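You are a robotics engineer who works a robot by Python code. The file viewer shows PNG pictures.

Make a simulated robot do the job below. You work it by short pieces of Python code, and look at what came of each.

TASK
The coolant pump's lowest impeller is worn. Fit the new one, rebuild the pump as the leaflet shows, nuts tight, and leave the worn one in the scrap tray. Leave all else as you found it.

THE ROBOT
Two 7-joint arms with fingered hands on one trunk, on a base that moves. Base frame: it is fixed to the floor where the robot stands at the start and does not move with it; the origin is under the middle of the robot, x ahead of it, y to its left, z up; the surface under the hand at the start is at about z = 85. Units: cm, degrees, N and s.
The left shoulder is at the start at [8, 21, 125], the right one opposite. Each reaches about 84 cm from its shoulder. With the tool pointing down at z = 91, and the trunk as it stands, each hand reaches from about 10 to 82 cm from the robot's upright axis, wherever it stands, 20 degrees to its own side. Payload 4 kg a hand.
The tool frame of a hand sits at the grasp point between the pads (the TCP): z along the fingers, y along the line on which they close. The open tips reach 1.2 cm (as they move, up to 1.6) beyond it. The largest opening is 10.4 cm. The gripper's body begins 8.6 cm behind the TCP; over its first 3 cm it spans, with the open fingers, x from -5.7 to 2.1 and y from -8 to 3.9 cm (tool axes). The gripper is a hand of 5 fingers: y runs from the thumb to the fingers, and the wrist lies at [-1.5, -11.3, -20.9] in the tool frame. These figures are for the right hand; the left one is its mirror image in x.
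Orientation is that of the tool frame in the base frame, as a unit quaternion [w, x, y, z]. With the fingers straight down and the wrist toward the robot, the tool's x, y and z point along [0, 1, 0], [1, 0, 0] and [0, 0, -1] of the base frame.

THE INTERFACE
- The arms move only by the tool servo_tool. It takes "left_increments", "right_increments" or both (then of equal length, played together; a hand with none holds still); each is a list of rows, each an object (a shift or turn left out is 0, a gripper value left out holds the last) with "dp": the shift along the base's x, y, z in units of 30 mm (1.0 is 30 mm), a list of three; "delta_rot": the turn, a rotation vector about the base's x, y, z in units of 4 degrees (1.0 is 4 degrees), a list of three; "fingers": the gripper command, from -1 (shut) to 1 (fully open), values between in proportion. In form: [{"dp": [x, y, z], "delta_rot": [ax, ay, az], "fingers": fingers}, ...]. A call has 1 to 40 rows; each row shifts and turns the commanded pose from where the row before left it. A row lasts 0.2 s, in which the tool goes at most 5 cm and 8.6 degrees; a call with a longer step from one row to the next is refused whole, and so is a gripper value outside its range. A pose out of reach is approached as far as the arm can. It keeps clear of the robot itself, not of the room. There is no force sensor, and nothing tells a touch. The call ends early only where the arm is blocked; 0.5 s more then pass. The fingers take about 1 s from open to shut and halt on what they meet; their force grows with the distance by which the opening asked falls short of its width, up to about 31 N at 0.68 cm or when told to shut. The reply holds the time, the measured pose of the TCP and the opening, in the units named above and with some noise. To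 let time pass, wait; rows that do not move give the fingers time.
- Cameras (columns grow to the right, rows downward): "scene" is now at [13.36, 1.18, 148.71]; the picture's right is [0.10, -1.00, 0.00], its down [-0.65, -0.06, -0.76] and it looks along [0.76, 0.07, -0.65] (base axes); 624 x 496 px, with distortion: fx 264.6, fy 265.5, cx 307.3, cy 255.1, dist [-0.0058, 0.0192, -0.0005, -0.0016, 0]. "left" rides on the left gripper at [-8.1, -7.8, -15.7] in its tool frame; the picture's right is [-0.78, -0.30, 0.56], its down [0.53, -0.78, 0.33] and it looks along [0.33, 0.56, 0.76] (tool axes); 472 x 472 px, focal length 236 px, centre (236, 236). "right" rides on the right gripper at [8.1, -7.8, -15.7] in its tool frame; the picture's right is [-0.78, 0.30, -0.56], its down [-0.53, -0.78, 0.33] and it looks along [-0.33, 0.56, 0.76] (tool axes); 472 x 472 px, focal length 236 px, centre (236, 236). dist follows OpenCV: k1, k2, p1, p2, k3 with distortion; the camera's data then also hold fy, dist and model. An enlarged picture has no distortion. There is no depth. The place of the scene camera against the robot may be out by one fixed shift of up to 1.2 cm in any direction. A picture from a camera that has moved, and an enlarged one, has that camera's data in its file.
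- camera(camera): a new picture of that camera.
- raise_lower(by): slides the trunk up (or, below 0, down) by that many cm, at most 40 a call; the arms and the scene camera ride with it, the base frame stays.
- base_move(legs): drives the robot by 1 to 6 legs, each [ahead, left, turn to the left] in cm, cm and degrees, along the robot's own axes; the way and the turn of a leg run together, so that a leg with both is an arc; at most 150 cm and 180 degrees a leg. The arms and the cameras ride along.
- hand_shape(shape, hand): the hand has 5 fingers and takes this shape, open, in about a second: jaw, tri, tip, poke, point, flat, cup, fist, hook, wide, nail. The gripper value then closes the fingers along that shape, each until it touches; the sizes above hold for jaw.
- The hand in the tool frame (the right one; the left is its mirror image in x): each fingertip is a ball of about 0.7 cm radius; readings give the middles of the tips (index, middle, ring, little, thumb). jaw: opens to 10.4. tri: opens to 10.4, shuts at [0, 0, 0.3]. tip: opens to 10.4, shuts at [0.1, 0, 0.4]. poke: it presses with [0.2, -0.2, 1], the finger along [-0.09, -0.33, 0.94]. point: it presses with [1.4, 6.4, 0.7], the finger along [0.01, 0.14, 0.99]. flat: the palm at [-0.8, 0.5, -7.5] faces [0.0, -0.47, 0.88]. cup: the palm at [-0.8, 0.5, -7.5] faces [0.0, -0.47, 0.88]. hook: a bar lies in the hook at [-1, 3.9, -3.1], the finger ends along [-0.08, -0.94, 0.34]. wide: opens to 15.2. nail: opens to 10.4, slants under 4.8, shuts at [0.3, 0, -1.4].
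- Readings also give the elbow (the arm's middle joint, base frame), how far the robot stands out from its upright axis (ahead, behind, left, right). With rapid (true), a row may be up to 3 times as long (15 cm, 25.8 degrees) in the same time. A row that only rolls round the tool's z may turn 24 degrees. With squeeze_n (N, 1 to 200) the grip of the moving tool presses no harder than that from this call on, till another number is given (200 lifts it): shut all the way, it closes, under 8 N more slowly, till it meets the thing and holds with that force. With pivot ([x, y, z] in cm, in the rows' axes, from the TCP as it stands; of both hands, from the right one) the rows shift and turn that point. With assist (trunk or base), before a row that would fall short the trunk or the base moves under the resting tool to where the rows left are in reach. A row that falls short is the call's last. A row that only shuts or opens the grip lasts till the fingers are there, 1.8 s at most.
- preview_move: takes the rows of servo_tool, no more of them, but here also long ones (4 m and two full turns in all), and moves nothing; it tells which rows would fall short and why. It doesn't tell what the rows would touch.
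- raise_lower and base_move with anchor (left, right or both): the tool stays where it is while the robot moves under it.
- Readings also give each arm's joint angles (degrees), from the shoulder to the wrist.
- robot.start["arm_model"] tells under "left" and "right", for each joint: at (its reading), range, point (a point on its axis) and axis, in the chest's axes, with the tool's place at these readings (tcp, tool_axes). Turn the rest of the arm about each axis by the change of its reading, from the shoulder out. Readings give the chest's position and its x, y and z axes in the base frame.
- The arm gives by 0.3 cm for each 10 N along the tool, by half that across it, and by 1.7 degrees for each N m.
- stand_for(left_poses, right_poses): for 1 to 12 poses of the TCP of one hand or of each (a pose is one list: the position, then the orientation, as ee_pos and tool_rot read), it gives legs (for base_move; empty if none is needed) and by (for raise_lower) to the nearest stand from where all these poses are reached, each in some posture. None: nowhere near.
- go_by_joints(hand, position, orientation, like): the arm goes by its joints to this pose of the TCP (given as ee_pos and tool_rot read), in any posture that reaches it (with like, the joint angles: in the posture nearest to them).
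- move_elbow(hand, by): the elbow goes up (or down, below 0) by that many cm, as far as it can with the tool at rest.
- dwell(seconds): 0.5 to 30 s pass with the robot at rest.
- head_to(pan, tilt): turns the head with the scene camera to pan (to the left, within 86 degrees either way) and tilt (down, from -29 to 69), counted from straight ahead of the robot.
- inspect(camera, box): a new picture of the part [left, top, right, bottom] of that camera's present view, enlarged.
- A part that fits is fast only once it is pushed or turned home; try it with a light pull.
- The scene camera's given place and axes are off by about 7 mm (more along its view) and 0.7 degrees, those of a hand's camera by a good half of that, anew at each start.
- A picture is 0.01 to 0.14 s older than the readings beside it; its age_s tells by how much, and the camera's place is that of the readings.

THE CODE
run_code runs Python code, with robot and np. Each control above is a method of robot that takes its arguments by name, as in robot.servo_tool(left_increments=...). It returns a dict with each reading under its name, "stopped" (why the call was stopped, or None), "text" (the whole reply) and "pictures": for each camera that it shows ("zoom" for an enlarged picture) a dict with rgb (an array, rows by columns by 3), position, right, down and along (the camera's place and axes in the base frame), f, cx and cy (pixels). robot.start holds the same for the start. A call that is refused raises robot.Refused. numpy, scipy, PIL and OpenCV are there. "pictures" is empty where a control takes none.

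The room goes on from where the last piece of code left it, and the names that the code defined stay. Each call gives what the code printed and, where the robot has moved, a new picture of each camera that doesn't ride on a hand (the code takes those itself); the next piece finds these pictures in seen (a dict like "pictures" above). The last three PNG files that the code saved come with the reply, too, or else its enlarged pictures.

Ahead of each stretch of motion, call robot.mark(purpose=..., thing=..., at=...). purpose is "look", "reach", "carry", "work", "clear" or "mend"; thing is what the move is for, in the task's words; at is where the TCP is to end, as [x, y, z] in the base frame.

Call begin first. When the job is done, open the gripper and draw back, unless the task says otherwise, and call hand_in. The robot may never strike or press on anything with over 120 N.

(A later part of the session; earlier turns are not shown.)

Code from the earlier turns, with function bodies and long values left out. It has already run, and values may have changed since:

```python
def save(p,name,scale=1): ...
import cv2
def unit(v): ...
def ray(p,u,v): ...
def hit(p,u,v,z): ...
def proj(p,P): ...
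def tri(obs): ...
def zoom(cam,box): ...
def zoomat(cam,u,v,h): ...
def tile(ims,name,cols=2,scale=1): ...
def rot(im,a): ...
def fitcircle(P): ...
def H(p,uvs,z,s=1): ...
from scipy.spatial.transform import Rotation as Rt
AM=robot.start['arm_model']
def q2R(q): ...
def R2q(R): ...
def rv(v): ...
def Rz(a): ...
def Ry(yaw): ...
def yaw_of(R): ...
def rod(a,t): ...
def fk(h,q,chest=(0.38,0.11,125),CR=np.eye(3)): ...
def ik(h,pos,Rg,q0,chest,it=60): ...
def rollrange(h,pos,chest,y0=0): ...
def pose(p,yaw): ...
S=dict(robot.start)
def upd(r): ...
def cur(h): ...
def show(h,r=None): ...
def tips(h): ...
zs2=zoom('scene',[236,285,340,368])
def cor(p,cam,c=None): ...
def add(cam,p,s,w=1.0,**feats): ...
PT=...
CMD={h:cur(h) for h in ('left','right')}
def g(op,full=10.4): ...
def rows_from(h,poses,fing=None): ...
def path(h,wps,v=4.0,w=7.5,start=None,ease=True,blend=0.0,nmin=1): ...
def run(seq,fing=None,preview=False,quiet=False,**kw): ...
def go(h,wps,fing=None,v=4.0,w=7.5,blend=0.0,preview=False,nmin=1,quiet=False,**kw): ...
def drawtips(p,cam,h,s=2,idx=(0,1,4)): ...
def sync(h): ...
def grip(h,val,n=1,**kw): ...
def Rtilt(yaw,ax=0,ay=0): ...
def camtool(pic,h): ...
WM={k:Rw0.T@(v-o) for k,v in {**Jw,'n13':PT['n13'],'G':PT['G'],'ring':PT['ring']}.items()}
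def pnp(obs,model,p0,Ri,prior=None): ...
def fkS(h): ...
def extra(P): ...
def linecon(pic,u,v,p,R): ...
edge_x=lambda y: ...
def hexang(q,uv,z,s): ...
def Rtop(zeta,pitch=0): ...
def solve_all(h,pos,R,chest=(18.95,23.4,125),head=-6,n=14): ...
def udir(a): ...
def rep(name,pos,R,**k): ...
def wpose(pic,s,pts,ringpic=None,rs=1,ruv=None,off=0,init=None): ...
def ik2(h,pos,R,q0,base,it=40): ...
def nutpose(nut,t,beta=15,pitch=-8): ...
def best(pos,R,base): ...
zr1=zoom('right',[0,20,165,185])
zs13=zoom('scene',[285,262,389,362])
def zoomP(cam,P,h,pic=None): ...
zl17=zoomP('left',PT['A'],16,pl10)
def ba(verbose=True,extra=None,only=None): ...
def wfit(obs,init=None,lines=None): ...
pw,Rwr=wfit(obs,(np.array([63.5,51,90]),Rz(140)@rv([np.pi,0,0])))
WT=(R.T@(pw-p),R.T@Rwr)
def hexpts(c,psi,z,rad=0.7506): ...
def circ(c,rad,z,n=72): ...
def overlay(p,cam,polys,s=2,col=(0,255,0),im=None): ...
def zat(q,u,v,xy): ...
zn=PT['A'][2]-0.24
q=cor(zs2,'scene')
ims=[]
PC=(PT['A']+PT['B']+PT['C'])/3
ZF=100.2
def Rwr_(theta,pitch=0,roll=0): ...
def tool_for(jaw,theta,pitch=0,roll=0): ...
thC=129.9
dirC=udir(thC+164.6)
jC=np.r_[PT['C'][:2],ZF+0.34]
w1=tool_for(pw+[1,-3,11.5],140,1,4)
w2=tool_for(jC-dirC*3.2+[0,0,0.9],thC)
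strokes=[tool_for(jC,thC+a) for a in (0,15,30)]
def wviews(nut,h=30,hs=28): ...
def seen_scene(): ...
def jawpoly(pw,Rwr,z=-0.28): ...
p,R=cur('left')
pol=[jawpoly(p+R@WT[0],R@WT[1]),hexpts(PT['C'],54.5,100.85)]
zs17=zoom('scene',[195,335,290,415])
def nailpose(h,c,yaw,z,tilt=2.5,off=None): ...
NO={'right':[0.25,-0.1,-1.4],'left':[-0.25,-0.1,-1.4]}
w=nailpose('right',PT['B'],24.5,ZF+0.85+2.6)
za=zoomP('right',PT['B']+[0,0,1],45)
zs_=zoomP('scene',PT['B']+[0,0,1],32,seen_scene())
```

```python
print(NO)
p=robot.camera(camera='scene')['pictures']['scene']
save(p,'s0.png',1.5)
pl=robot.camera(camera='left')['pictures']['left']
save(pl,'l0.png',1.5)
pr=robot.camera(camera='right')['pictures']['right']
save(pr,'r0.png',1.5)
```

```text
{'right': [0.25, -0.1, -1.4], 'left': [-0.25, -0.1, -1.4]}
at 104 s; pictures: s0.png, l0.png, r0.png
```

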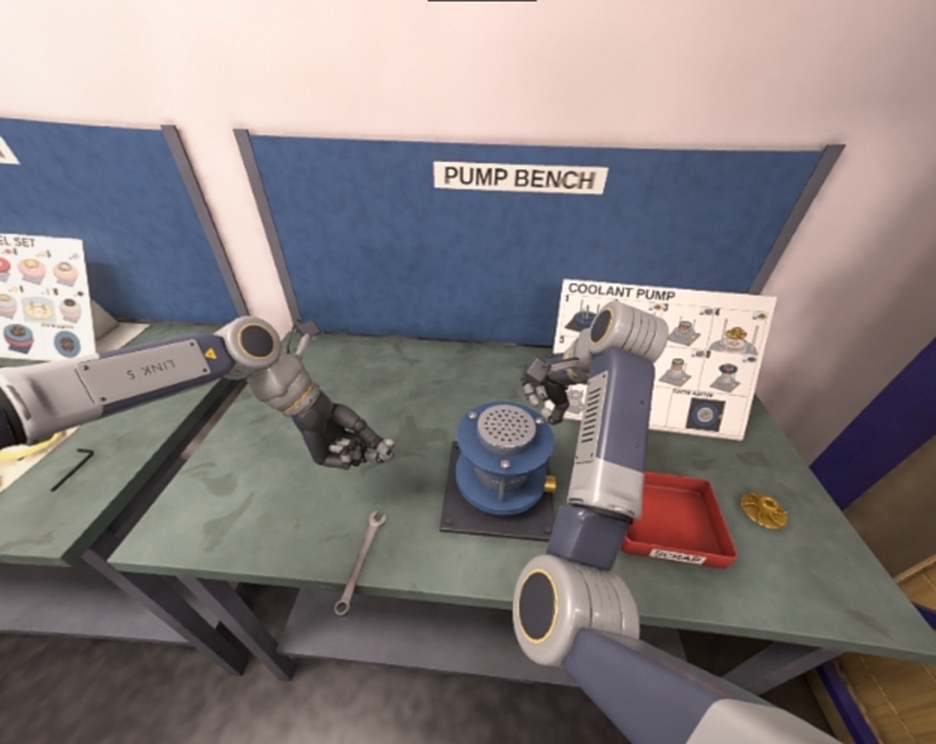

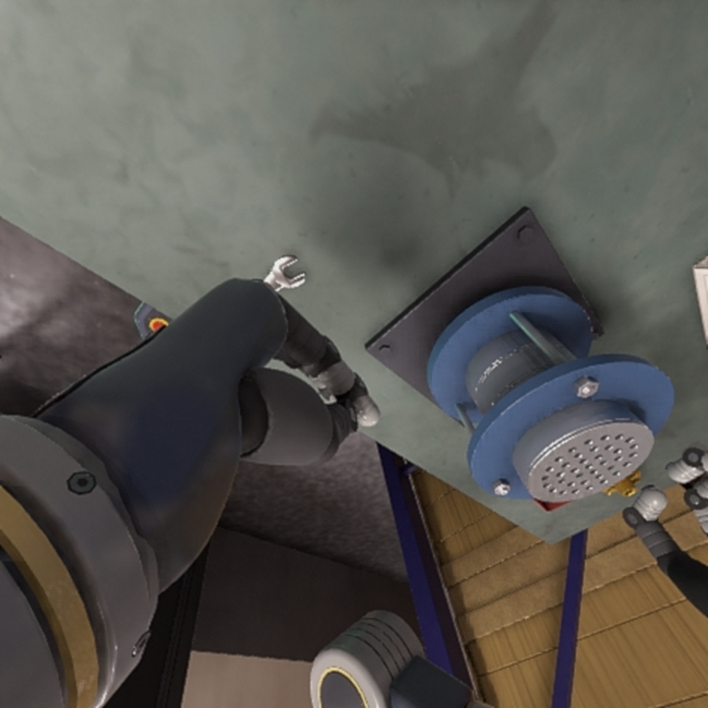

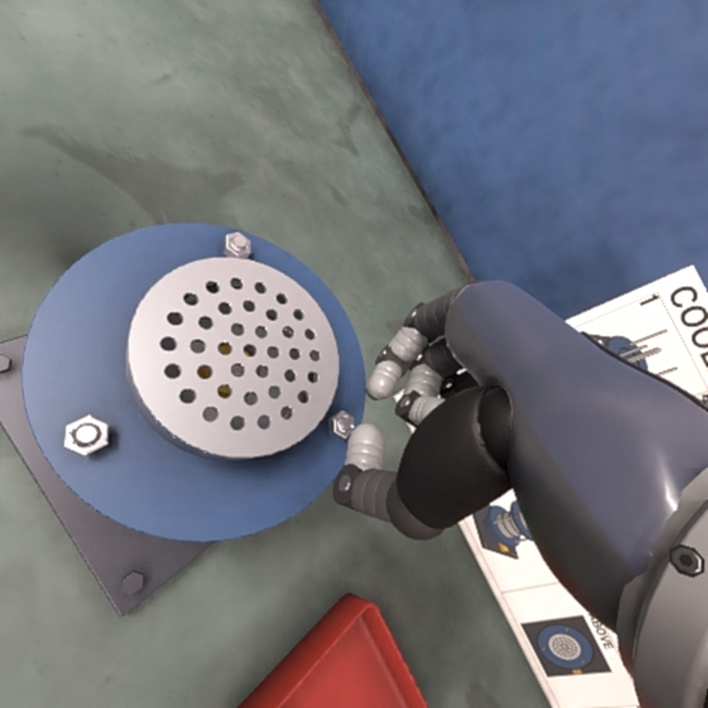

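```python
robot.mark(purpose='reach',thing='nut',at=[69.2,20.8,99.7])
p,R=nailpose('right',PT['B'],24.5,ZF+0.85)
print(p,CMD['right'][0])
go('right',[(p,R)],v=1.2)
print(tips('right'))
z=zoomP('right',np.r_[PT['B'][:2],100.6],40,pr) if False else None
pr=robot.camera(camera='right')['pictures']['right']
save(pr,'r0.png',1.5)
```

```text
[69.29 20.61 99.65] [ 69.29  20.61 102.25]
right t 105.6 pos [69.34 20.55 99.73] yaw 24.6 tilt 2.5 open 2.35 q [-28.0, 52.4, 35.5, 73.6, -9.1, -89.1, -35.9] elbow [35.58, 23.44, 106.33] 
   meas-cmd [ 0.05 -0.06  0.08] [0.11 0.1  0.09]
[[ 71.02  21.59 101.05]
 [ 69.51  19.75 104.49]
 [ 70.01  18.06 105.24]
 [ 70.35  17.   106.  ]
 [ 67.64  20.02 101.27]]
at 106 s; pictures: scene, r0.png
```

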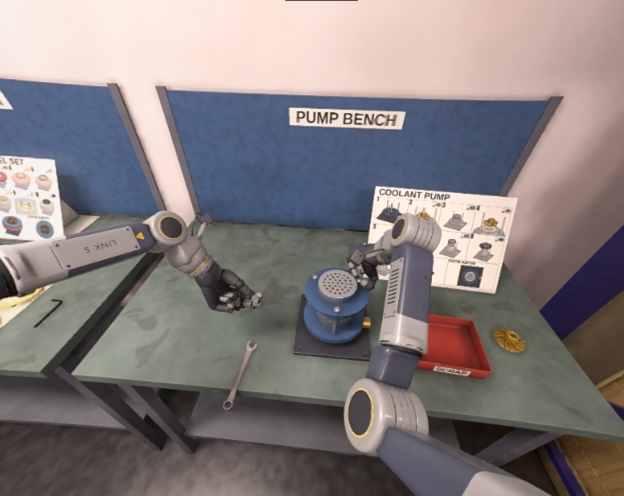

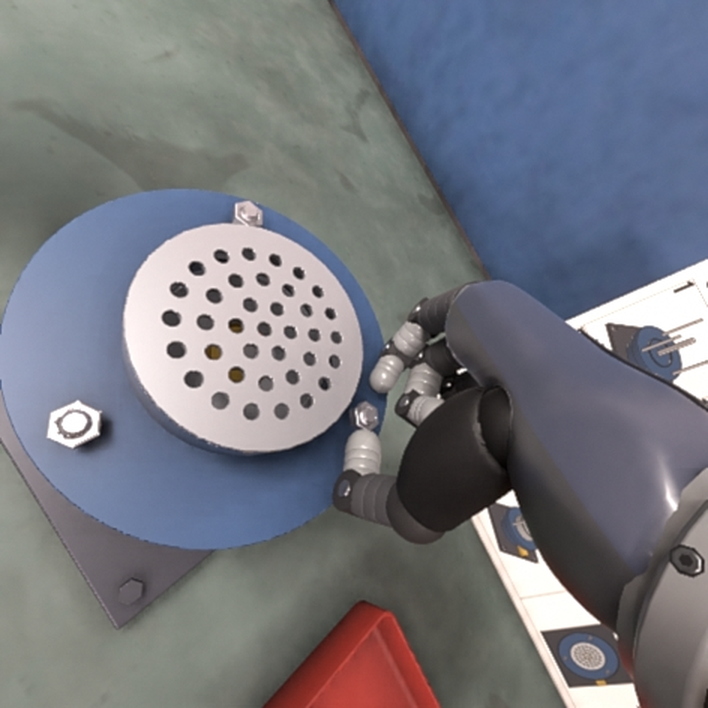

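```python
PB=np.r_[PT['B'][:2],100.6]
z1=zoomP('right',PB,45); z2=zoomP('left',PB,40); z3=zoomP('scene',PB,30)
tile([z1,z2],'a.png',2,1.5); save(z3,'b.png',1.2)
print(S['right_fingertips'])
```

```text
[[0.25, 1.9, -1.41], [-0.79, -0.39, -4.75], [-2.53, -0.67, -5.49], [-3.63, -0.84, -6.25], [0.23, -1.83, -1.46]]
at 106 s; pictures: a.png, b.png
```

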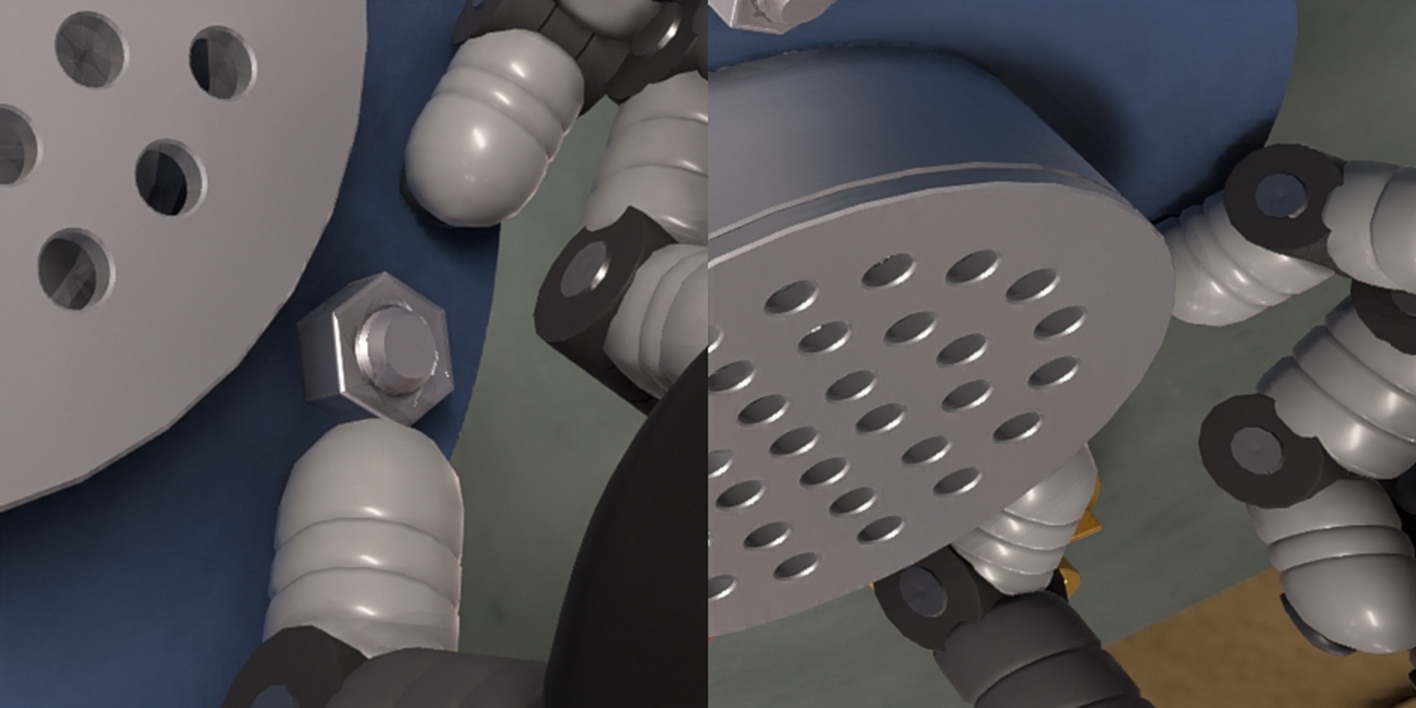

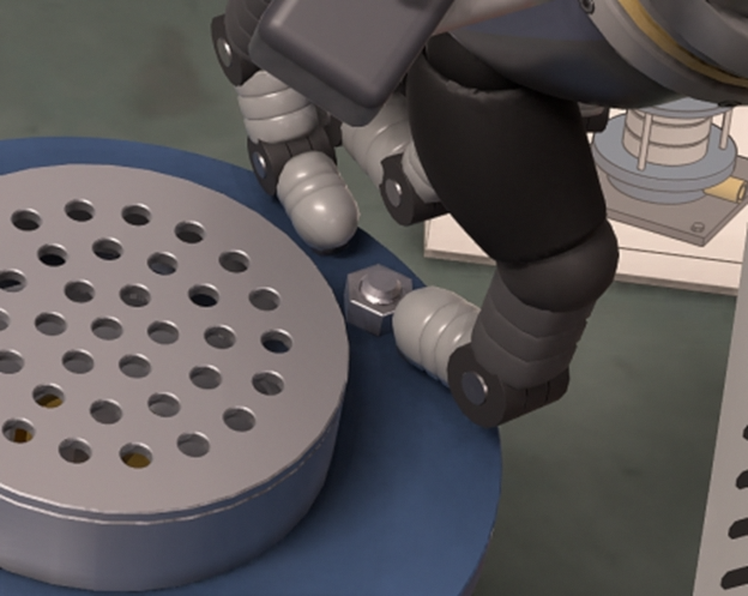

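```python
robot.mark(purpose='work',thing='nut',at=[69.3,20.6,99.6])
r=grip('right',-1,1,squeeze_n=15); show('right',r)
print(tips('right')[[0,4]]); print(S['right_fingertips'])
z1=zoomP('right',PB,45); z3=zoomP('scene',PB,30)
tile([z1,z3],'a.png',2,1.3)
```

```text
right t 107.5 pos [69.46 20.47 99.8 ] yaw 24.6 tilt 2.6 open 0.56 q [-27.9, 52.5, 35.4, 73.5, -9.1, -89.1, -35.8] elbow [35.58, 23.44, 106.33] 
[[ 70.25  21.14 101.03]
 [ 68.09  20.24 101.32]]
[[0.28, 0.94, -1.27], [-0.83, -0.38, -5.43], [-2.46, -0.7, -6.24], [-3.64, -0.82, -6.69], [0.36, -1.41, -1.46]]
at 108 s; pictures: scene, a.png
```

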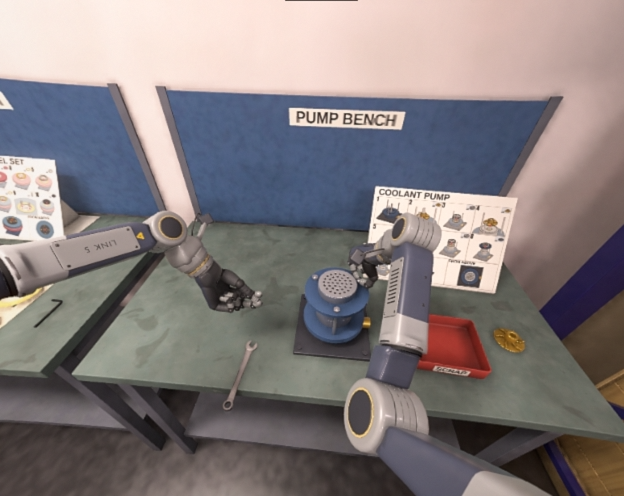

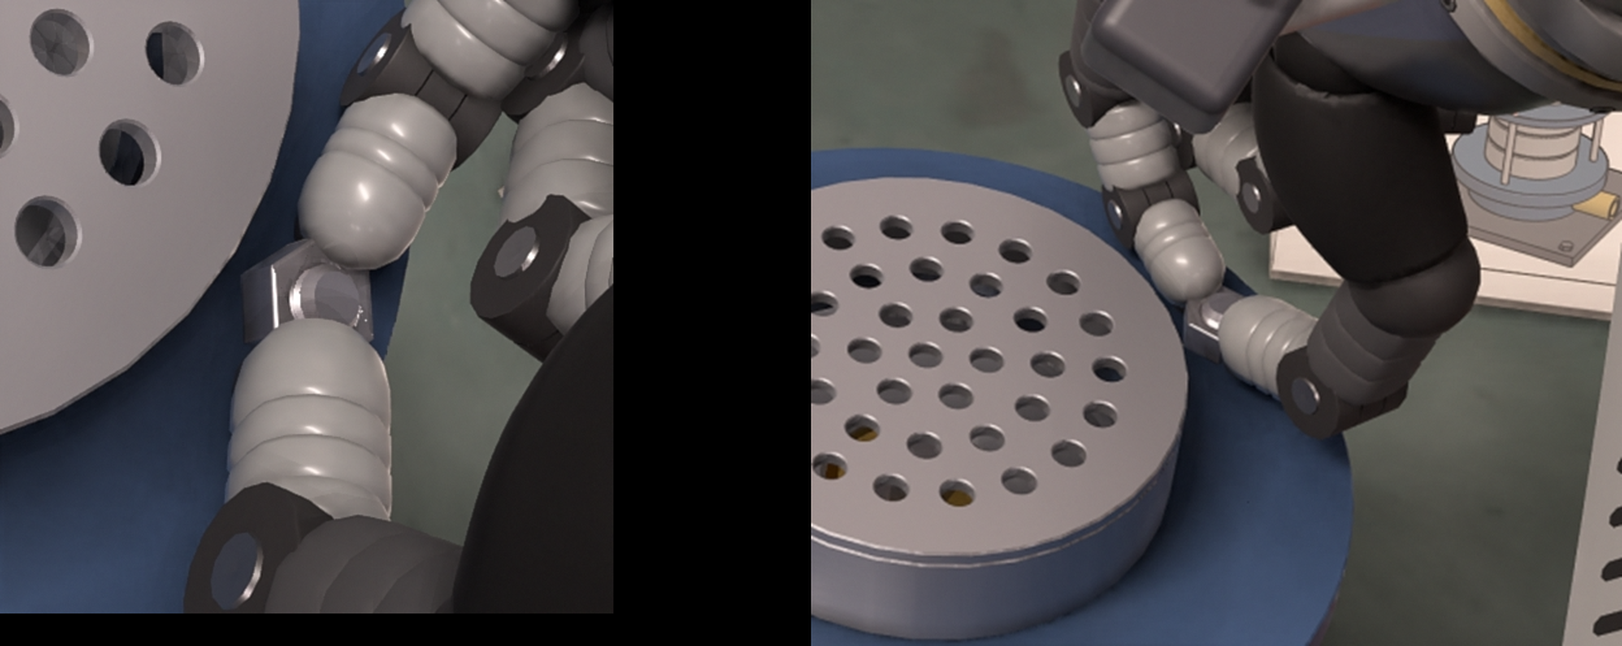

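```python
def turn_about(h,c,ang,step=6.0,dz=0.0):
    p0,R0_=CMD[h]; n=int(np.ceil(abs(ang)/step)); out=[]
    c3=np.r_[c[:2],0]
    for k in range(1,n+1):
        Rr=Rz(ang*k/n); out.append((c3+Rr@(p0-c3)+np.array([0,0,dz*k/n]),Rr@R0_))
    return out
run({'right':turn_about('right',PT['B'],25,5)})
print(tips('right')[[0,4]]); print(S['right_fingertips'])
z1=zoomP('right',PB,45); z3=zoomP('scene',PB,30)
tile([z1,z3],'a.png',2,1.3)
```

```text
right t 108.8 pos [69.48 20.66 99.72] yaw 49.4 tilt 2.8 open 0.56 q [-21.2, 57.5, 34.6, 63.2, 0.3, -96.3, -59.2] elbow [38.09, 21.14, 108.65] 
   meas-cmd [ 0.11 -0.03  0.07] [-0.22  0.25 -0.1 ]
[[ 69.92  21.6  100.94]
 [ 68.34  19.88 101.25]]
[[0.28, 0.94, -1.27], [-0.88, -0.37, -5.82], [-2.58, -0.51, -6.54], [-3.6, -0.62, -6.95], [0.36, -1.41, -1.46]]
at 109 s; pictures: scene, a.png
```

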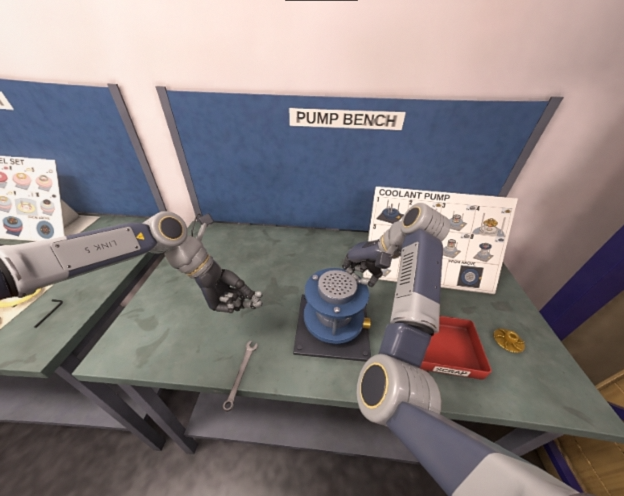

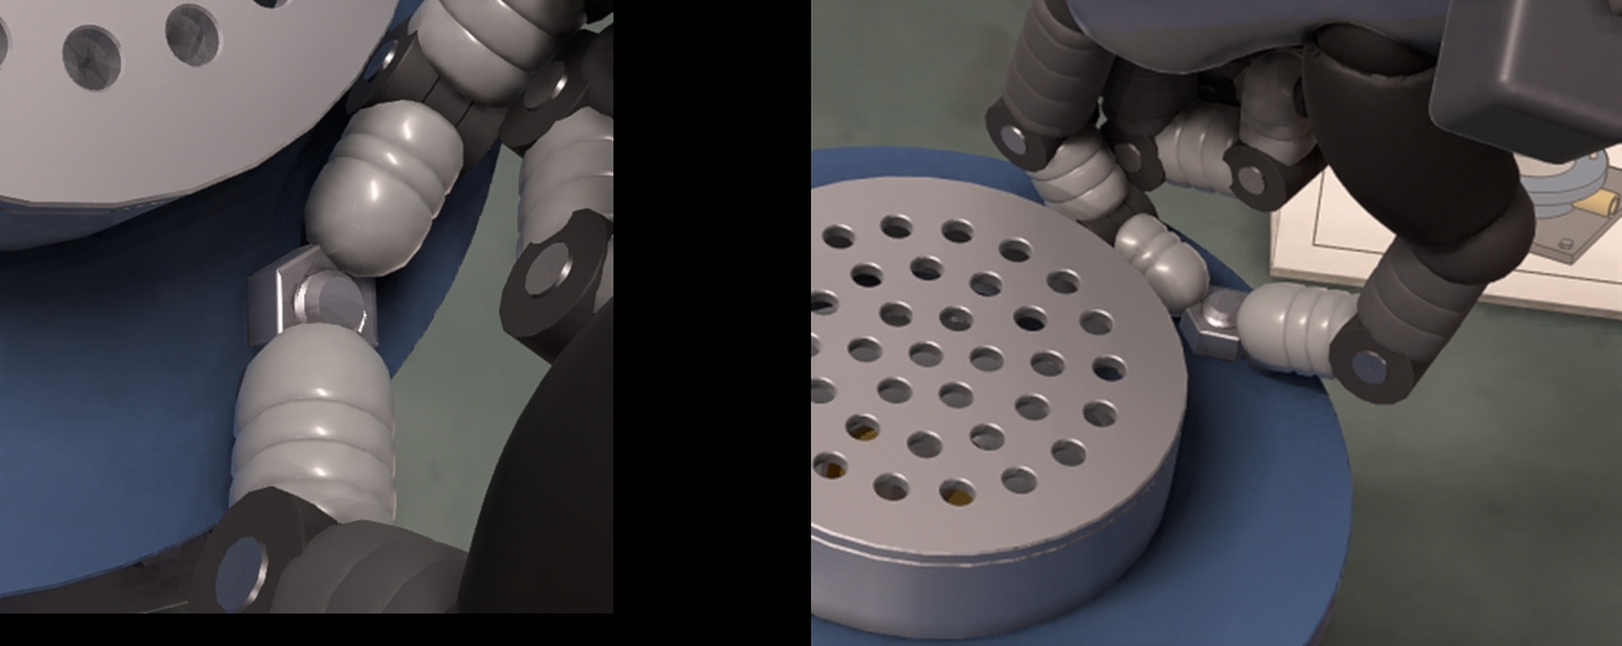

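```python
import time
z1_before=z1
run({'right':turn_about('right',PT['B'],5,5)},quiet=True)
r=grip('right',g(2.3),1); show('right',r)
run({'right':turn_about('right',PT['B'],-56,8)})
print(tips('right')[[0,4]]); print(S['right_fingertips'])
z1=zoomP('right',PB,45); z3=zoomP('scene',PB,30)
tile([z1,z3],'a.png',2,1.3)
```

```text
right t 111.1 pos [69.31 20.64 99.74] yaw 54.4 tilt 2.8 open 2.41 q [-19.9, 58.4, 34.1, 60.8, 2.1, -97.7, -63.5] elbow [38.42, 20.55, 109.17] 
right t 112.9 pos [69.21 20.44 99.72] yaw -1.7 tilt 2.5 open 2.37 q [-35.0, 50.3, 35.9, 77.8, -25.3, -84.1, -8.5] elbow [33.11, 25.05, 105.55] 
   meas-cmd [ 0.03 -0.13  0.07] [ 0.04  0.01 -0.2 ]
[[ 71.15  20.63 101.05]
 [ 67.43  20.61 101.36]]
[[0.25, 1.87, -1.41], [-0.9, -0.38, -4.75], [-2.53, -0.66, -5.5], [-3.72, -0.82, -6.24], [0.12, -1.85, -1.56]]
at 113 s; pictures: scene, a.png
```

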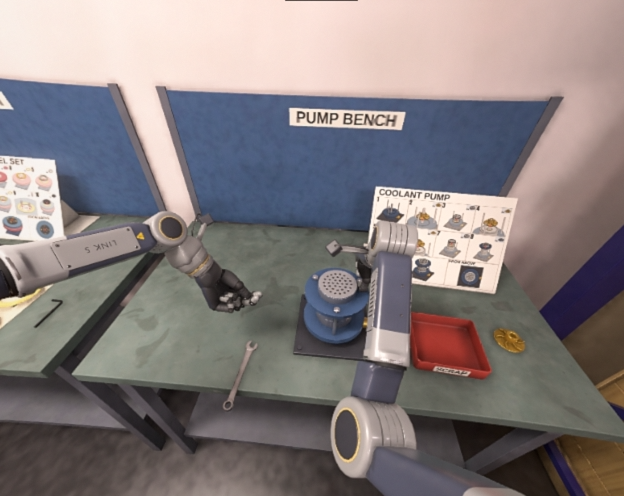

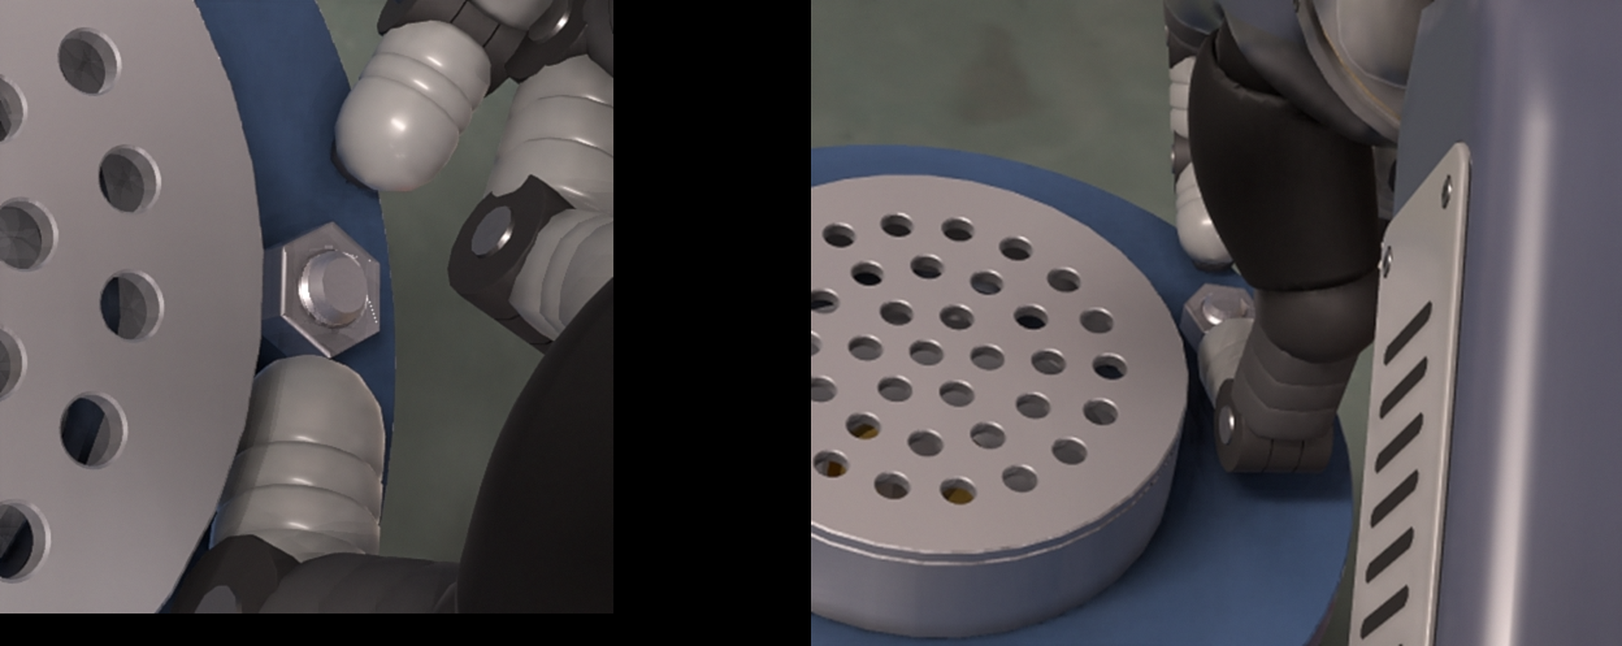

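```python
def yaw_of(R): 
    y=R[:,1]; return np.degrees(np.arctan2(y[1],y[0]))
NT={'B':30.0,'A':0.0,'C':0.0}
zs=[zoomP('right',PB,24)]
def stroke_poses(h,c,y0,y1,z0,z1,step=8.0,tilt=2.5):
    n=int(np.ceil(abs(y1-y0)/step))
    return [nailpose(h,c,y0+(y1-y0)*k/n,z0+(z1-z0)*k/n,tilt) for k in range(1,n+1)]
zc=ZF+0.87
run({'right':stroke_poses('right',PT['B'],-1.5,-5.5,zc,zc)},quiet=True)
for k in range(2):
    r=grip('right',-1,1,squeeze_n=15)
    run({'right':stroke_poses('right',PT['B'],-5.5,54.5,zc,zc)},quiet=True); show('right',S|{'stopped':None}) if False else None
    print('closed',S['right_opening'] if 'right_opening' in S else [ (k_,v) for k_,v in S.items() if 'open' in k_], tips('right')[[0,4]].round(2).tolist())
    NT['B']+=60
    r=grip('right',g(2.3),1)
    zs.append(zoomP('right',PB,24))
    if k==0: run({'right':stroke_poses('right',PT['B'],54.5,-5.5,zc,zc)},quiet=True)
z3=zoomP('scene',PB,20)
tile(zs+[z3],'a.png',2,1.2)
```

```text
closed 0.59 [[69.72, 21.72, 101.14], [68.22, 19.9, 101.45]]
closed 0.61 [[69.51, 21.92, 101.16], [68.52, 19.98, 101.49]]
at 126 s; pictures: scene, a.png
```

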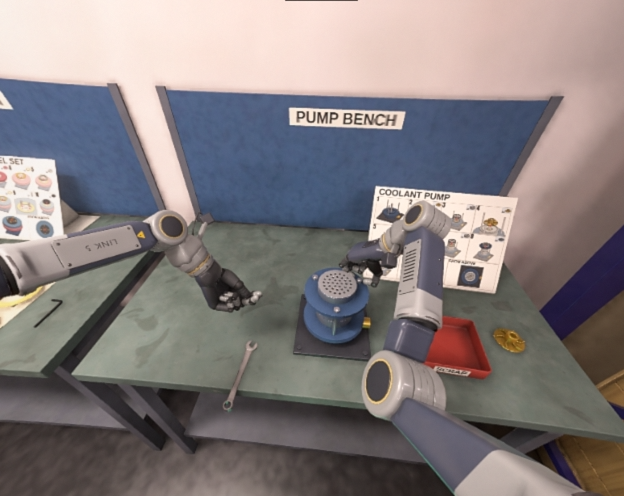

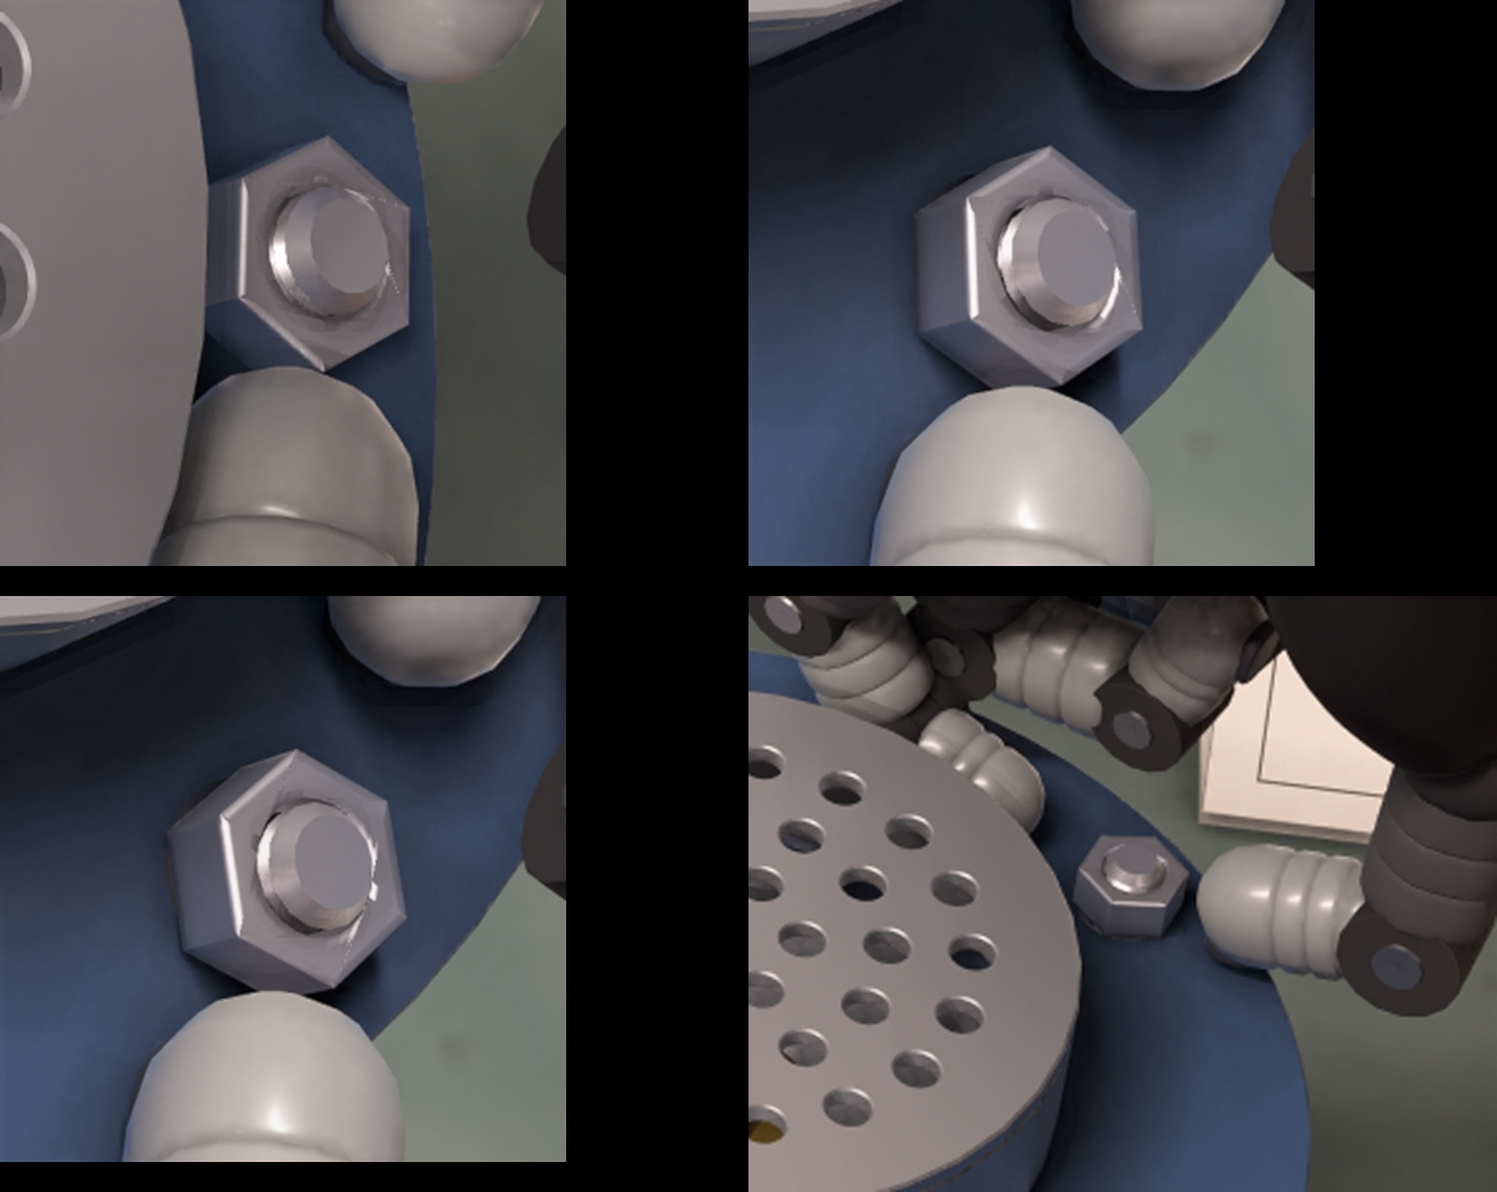

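```python
NT['B']=157
def minrot(a,b):
    a=np.array(a,float)/np.linalg.norm(a); b=np.array(b,float)/np.linalg.norm(b); c=np.cross(a,b); s=np.linalg.norm(c)
    return np.eye(3) if s<1e-9 else rv(c/s*np.arctan2(s,a@b))
RAD={'A':174.2,'B':-65.8,'C':54.2}
FD={'right':np.array([-0.09,-0.33,0.94]),'left':np.array([0.09,-0.33,0.94])}
def Rpoke(h,k,yaw,lean=10):
    o=np.array([np.cos(np.radians(RAD[k])),np.sin(np.radians(RAD[k])),0])
    d=-np.cos(np.radians(lean))*np.array([0,0,1.])-np.sin(np.radians(lean))*o
    return minrot(Ry(yaw)@FD[h],d)@Ry(yaw)
print([ (j['range']) for j in robot.start['arm_model']['right']['joints']] if 'joints' in robot.start['arm_model']['right'] else robot.start['arm_model']['right'].keys())
print([k for k in S])
```

```text
dict_keys(['at', 'range', 'point', 'axis', 'slides', 'tcp', 'tool_axes'])
['stopped', 'text', 'time_s', 'left_ee_pos', 'left_tool_rot', 'left_opening', 'left_shape', 'left_fingertips', 'left_joint angles', 'left_elbow', 'right_ee_pos', 'right_tool_rot', 'right_opening', 'right_shape', 'right_fingertips', 'right_joint angles', 'right_elbow', 'trunk travel left (down, up)', 'robot x, y, heading', 'stands out', 'chest position', 'chest axes', 'head pan, tilt', 'pictures', 'arm_model', "left joints allow a turn about the tool's z of", "right joints allow a turn about the tool's z of"]
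at 126 s; pictures: none, as the robot has not moved
```

```python
print(AM['right']['range'],AM['left']['range'])
print(S['robot x, y, heading'],S['chest position'],S["right joints allow a turn about the tool's z of"])
BASE=(S['robot x, y, heading'][0]-0.65,S['robot x, y, heading'][1]-0.15,S['robot x, y, heading'][2],S['chest position'][2])
qR=S['right_joint angles']
q,e,m,el=ik2('right',*CMD['right'],qR,BASE); print(q.round(0),qR,e,m,el)
def chk(h,pos,R,q0):
    q,e,m,el=ik2(h,pos,R,q0,BASE); return f"e {e:.2f} m {m:.0f} q {q.round(0).tolist()} el {el.round(0).tolist()}"
for k in 'BAC':
    for yaw in (-30,0,30,60):
        R=Rpoke('right',k,yaw); print('poke',k,yaw,chk('right',np.r_[PT[k][:2],101],R,qR))
for k,yaws in (('A',(54,84,114,-66,-96,-126)),('C',(-6,-36,-66,114,144,174))):
    for y in yaws:
        print('nail R',k,y,chk('right',*nailpose('right',PT[k],y,101.1),qR))
qL=[28,52,-35,73,9,-89,35]
for k,yaws in (('A',(54,84,114,-66,-96,-126)),('C',(-6,-36,-66))):
    for y in yaws:
        print('nail L',k,y,chk('left',*nailpose('left',PT[k],y,101.1),qL))
```

```text
[[-107.0, 107.0], [-66.0, 124.0], [-147.0, 147.0], [2.0, 147.0], [-164.0, 164.0], [-115.0, 115.0], [-172.0, 172.0]] [[-107.0, 107.0], [-66.0, 124.0], [-147.0, 147.0], [2.0, 147.0], [-164.0, 164.0], [-115.0, 115.0], [-172.0, 172.0]]
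[9.45, 34.99, -5.7] [9.34, 35.26, 125.88] [160.0, -50.0]
[-19.  58.  32.  60.   4. -97. -63.] [-19.4, 58.2, 33.0, 60.9, 2.9, -97.8, -63.0] 8.150410468281616e-06 17.951249489592684 [ 38.55  19.96 108.64]
poke B -30 e 0.00 m 45 q [-51.0, 45.0, 45.0, 86.0, -46.0, -70.0, 29.0] el [28.0, 29.0, 104.0]
poke B 0 e 0.00 m 45 q [-43.0, 41.0, 49.0, 92.0, -8.0, -70.0, -11.0] el [29.0, 26.0, 102.0]
poke B 30 e 0.00 m 30 q [-28.0, 45.0, 49.0, 81.0, 18.0, -85.0, -45.0] el [33.0, 22.0, 104.0]
poke B 60 e 0.00 m 16 q [-10.0, 55.0, 40.0, 54.0, 32.0, -99.0, -69.0] el [38.0, 16.0, 108.0]
poke A -30 e 0.00 m 33 q [-74.0, 22.0, 37.0, 101.0, -63.0, -71.0, 56.0] el [18.0, 23.0, 98.0]
poke A 0 e 0.00 m 34 q [-68.0, 12.0, 44.0, 113.0, -22.0, -56.0, 15.0] el [16.0, 18.0, 96.0]
poke A 30 e 0.00 m 38 q [-53.0, 20.0, 51.0, 109.0, 23.0, -70.0, -39.0] el [20.0, 21.0, 97.0]
poke A 60 e 0.00 m 18 q [-29.0, 33.0, 37.0, 93.0, 38.0, -97.0, -65.0] el [28.0, 20.0, 100.0]
poke C -30 e 0.00 m 42 q [-55.0, 52.0, 31.0, 64.0, -67.0, -73.0, 45.0] el [29.0, 31.0, 106.0]
poke C 0 e 0.00 m 49 q [-51.0, 46.0, 34.0, 78.0, -33.0, -66.0, 4.0] el [28.0, 29.0, 104.0]
poke C 30 e 0.00 m 39 q [-40.0, 50.0, 37.0, 75.0, -3.0, -76.0, -33.0] el [32.0, 27.0, 105.0]
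poke C 60 e 0.00 m 25 q [-26.0, 60.0, 36.0, 54.0, 13.0, -90.0, -59.0] el [38.0, 23.0, 110.0]
nail R A 54 e 0.00 m 10 q [-34.0, 44.0, 32.0, 87.0, 6.0, -105.0, -51.0] el [32.0, 23.0, 103.0]
nail R A 84 e 0.00 m 6 q [-11.0, 48.0, 2.0, 72.0, 35.0, -109.0, -65.0] el [36.0, 16.0, 104.0]
nail R A 114 e 0.00 m 11 q [7.0, 64.0, -44.0, 55.0, 76.0, -104.0, -81.0] el [40.0, 6.0, 111.0]
nail R A -66 e 0.00 m 20 q [-66.0, 60.0, 55.0, 73.0, -81.0, -95.0, 62.0] el [26.0, 36.0, 110.0]
nail R A -96 e 0.00 m 14 q [-61.0, 73.0, 70.0, 56.0, -99.0, -101.0, 94.0] el [29.0, 38.0, 117.0]
nail R A -126 e 9.76 m 2 q [-12.0, 82.0, -80.0, 38.0, 72.0, -113.0, -170.0] el [45.0, 14.0, 121.0]
nail R C -6 e 0.00 m 36 q [-45.0, 56.0, 33.0, 64.0, -37.0, -79.0, 12.0] el [33.0, 29.0, 108.0]
nail R C -36 e 0.00 m 31 q [-48.0, 62.0, 35.0, 53.0, -58.0, -84.0, 47.0] el [33.0, 32.0, 111.0]
nail R C -66 e 0.00 m 22 q [-44.0, 73.0, 39.0, 29.0, -72.0, -93.0, 83.0] el [36.0, 32.0, 116.0]
nail R C 114 e 15.18 m 2 q [-11.0, 94.0, 23.0, 4.0, 10.0, -87.0, -106.0] el [45.0, 17.0, 126.0]
nail R C 144 e 28.80 m 2 q [-11.0, 106.0, 19.0, 4.0, 8.0, -94.0, -130.0] el [44.0, 17.0, 132.0]
nail R C 174 e 34.48 m 2 q [-17.0, 112.0, 12.0, 4.0, 3.0, -100.0, -156.0] el [43.0, 19.0, 135.0]
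nail L A 54 e 2.87 m 2 q [-40.0, 52.0, -2.0, 65.0, -37.0, -113.0, 83.0] el [35.0, 39.0, 106.0]
nail L A 84 e 6.15 m 2 q [-44.0, 63.0, 12.0, 45.0, -44.0, -113.0, 110.0] el [36.0, 35.0, 111.0]
nail L A 114 e 7.83 m 2 q [-38.0, 74.0, 10.0, 23.0, -29.0, -113.0, 146.0] el [39.0, 35.0, 116.0]
nail L A -66 e 0.00 m 34 q [13.0, 53.0, -51.0, 83.0, 52.0, -81.0, -13.0] el [42.0, 60.0, 107.0]
nail L A -96 e 0.00 m 30 q [11.0, 61.0, -53.0, 69.0, 73.0, -85.0, -47.0] el [44.0, 59.0, 110.0]
nail L A -126 e 0.00 m 21 q [4.0, 71.0, -59.0, 50.0, 89.0, -94.0, -79.0] el [47.0, 56.0, 115.0]
nail L C -6 e 0.00 m 29 q [4.0, 56.0, -44.0, 72.0, 17.0, -86.0, 38.0] el [43.0, 56.0, 108.0]
nail L C -36 e 0.00 m 37 q [10.0, 57.0, -44.0, 70.0, 36.0, -78.0, 5.0] el [43.0, 58.0, 108.0]
nail L C -66 e 0.00 m 37 q [11.0, 62.0, -44.0, 58.0, 58.0, -78.0, -32.0] el [45.0, 59.0, 111.0]
at 126 s; pictures: none, as the robot has not moved
```

```python
robot.mark(purpose='reach',thing='nut',at=[69.6,19.8,101.5])
Rp=Rpoke('right','B',15)
p0,R0c=CMD['right']
go('right',[(p0+[0,0,3.0],R0c),(np.array([69.7,19.6,106.0]),Rp)],v=2.5,blend=0.5)
r=upd(robot.hand_shape(shape='poke',hand='right')); print(r['text'][:300])
show('right',r); print(S['right_fingertips']); print(tips('right'))
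pr=robot.camera(camera='right')['pictures']['right']; pl=robot.camera(camera='left')['pictures']['left']
z3=zoomP('scene',[69.5,20,106],60)
tile([pr,pl],'a.png',2,1.5); save(z3,'b.png',1.3)
```

```text
right t 128.5 pos [ 69.74  19.54 105.94] yaw 9.2 tilt 22.8 open 2.25 q [-33.5, 50.0, 49.8, 89.6, 2.5, -83.6, -29.6] elbow [33.58, 25.08, 105.92] 
   meas-cmd [ 0.04 -0.06 -0.06] [-0.09  0.17  0.05]
time_s: 130.1
left_ee_pos: [61.7, 45.37, 102.56]
left_tool_rot: [-0.037, 0.097, 0.813, -0.573]
left_opening: 0.0
left_shape: tri
left_fingertips: [[-0.4, -0.7, -0.17], [0.95, -1.1, -0.52], [2.52, -0.38, -6.56], [3.57, -0.48, -7.05], [0.18, 2.34, -0.98]]
left_joint angles: [51.5, 94.2, -106.8, 78.9, 
right t 130.1 pos [ 69.8   19.48 105.96] yaw 9.2 tilt 22.6 open 0.0 q [-33.5, 50.0, 49.7, 89.8, 2.5, -83.8, -29.7] elbow [33.58, 25.08, 105.92] 
[[0.18, 0.36, 0.34], [-0.85, -0.34, -4.19], [-2.48, -0.72, -5.21], [-3.85, -0.9, -5.43], [1.1, -0.03, -3.79]]
[[ 70.18  19.81 105.8 ]
 [ 68.71  17.34 109.51]
 [ 68.49  15.44 109.93]
 [ 68.58  14.06 109.73]
 [ 68.64  19.34 109.73]]
at 130 s; pictures: scene, a.png, b.png
```

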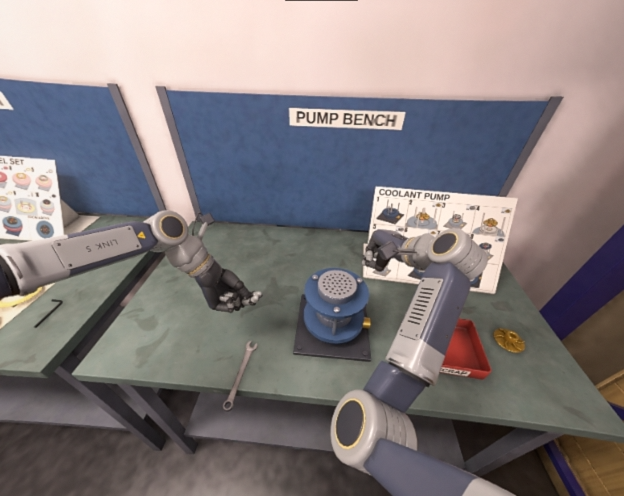

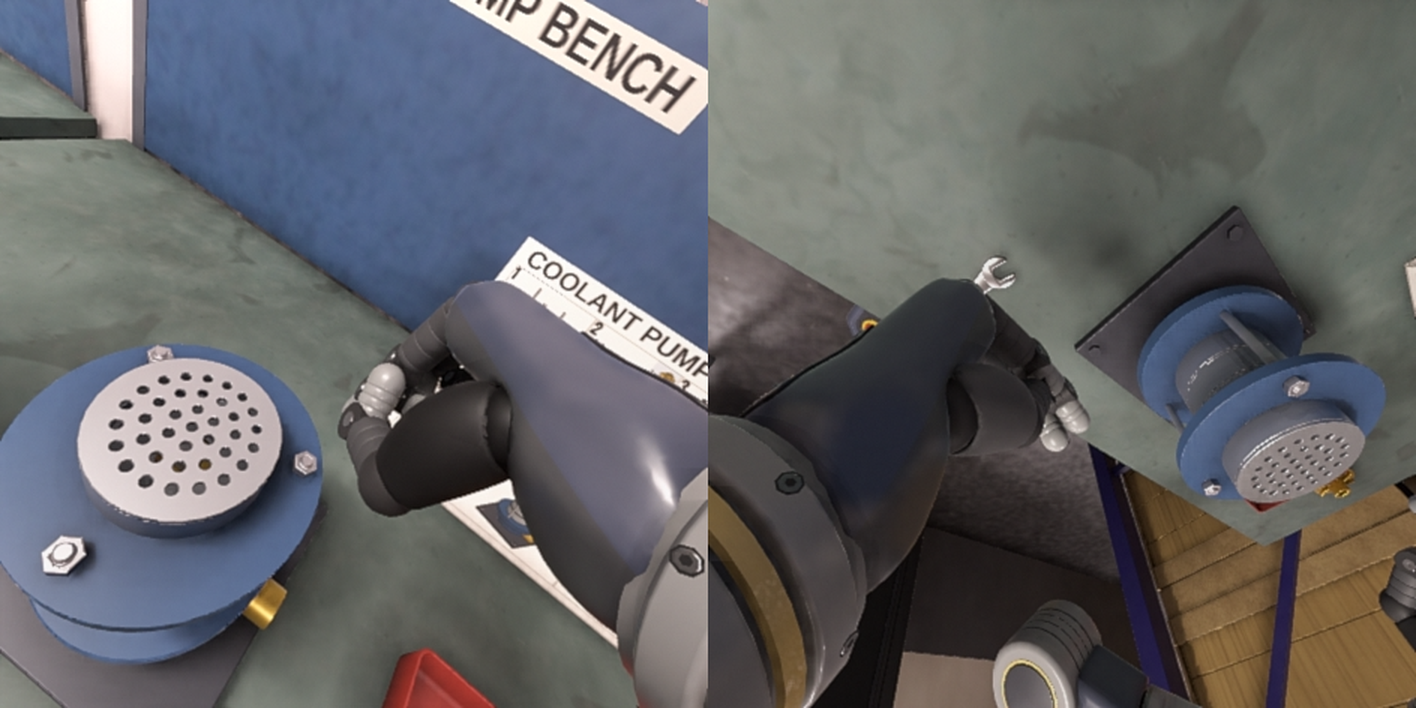

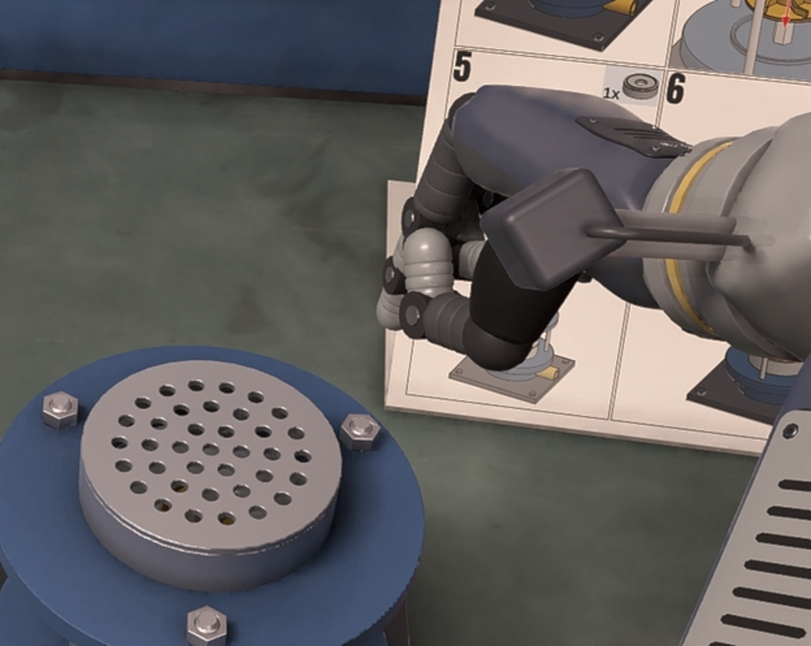

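```python
zt=zoomP('scene',tips('right')[0]+[0,-1.5,1.5],22)
save(zt,'b.png',1.5)
zr=zoomP('right',tips('right')[4],70); save(zr,'a.png',1.5)
```

```text
at 130 s; pictures: b.png, a.png
```

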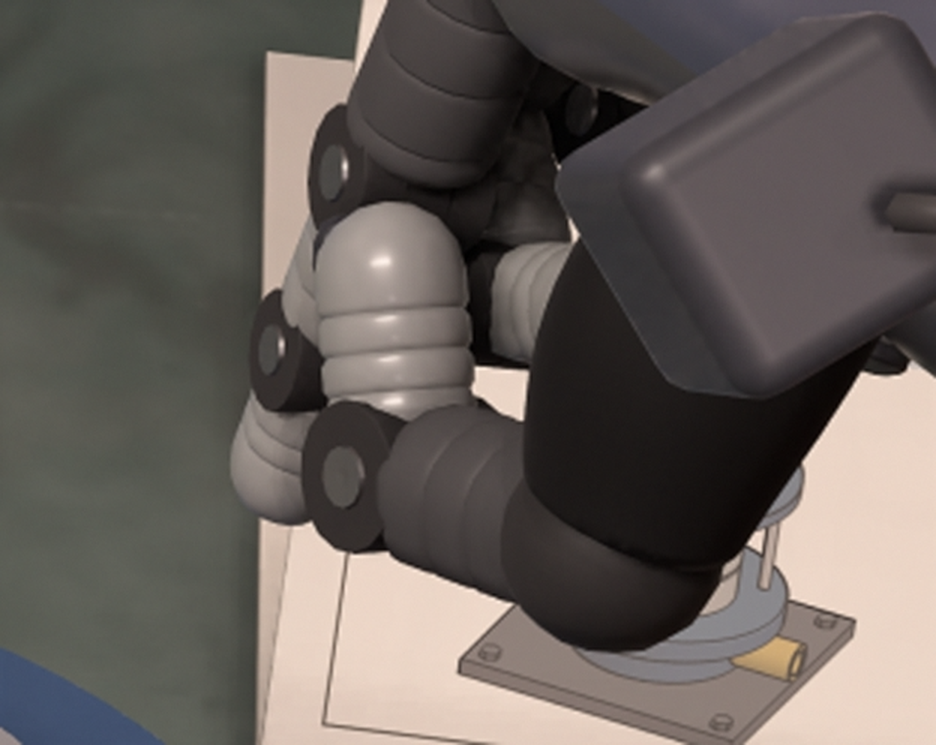

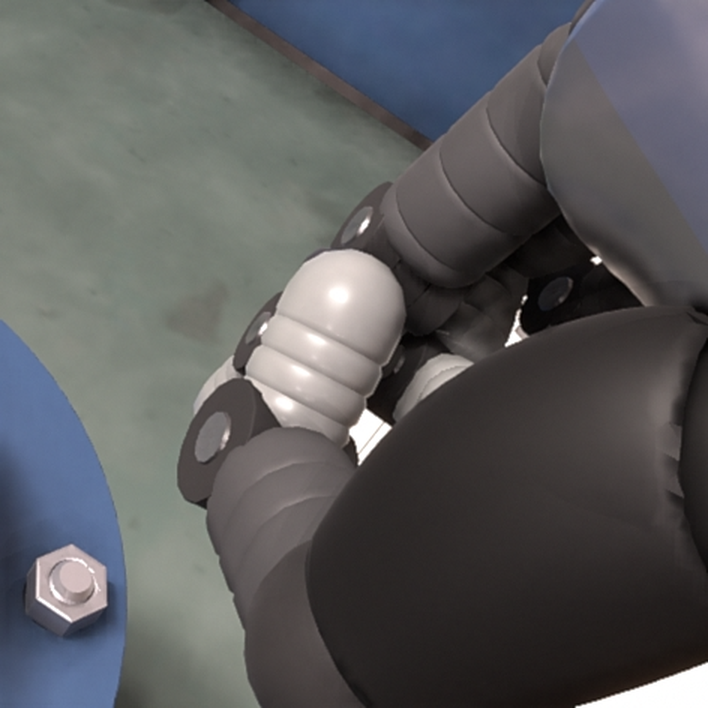

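```python
qs=cor(zt,'scene'); qr=cor(zr,'right'); s=1.5
pT,RT=CMD['right']
def T2(a,b):
    X,e=tri([(qs,a[0]/s,a[1]/s),(qr,b[0]/s,b[1]/s)]); print(X.round(2),'tool',(RT.T@(X-pT)).round(2),np.round(e,2))
T2((343,475),(212,435))  # thumb IP disc
T2((272,347),(262,328))  # index DIP disc
T2((333,172),(358,225))  # index PIP disc
T2((390,272),(343,310))  # thumb tip
for c in ([0.18,0.36,0.34],[0.26,0.03,0.34]):
    print(proj(qs,pT+RT@np.array(c))*s)
print(0.7*qs['f']*s/np.linalg.norm(pT-qs['position']))
```

```text
[ 67.76  20.27 107.94] tool [ 1.58 -1.17 -2.03] [0.07 0.07]
[ 71.33  20.24 106.74] tool [ 0.42  1.85 -0.1 ] [0.06 0.06]
[ 70.96  20.02 109.72] tool [ 1.06  2.34 -3.  ] [0.11 0.11]
[ 69.47  19.65 109.48] tool [ 1.    0.8  -3.25] [0.09 0.09]
[[304.61 470.91]]
[[306.45 494.81]]
59.077841871475144
at 130 s; pictures: none, as the robot has not moved
```

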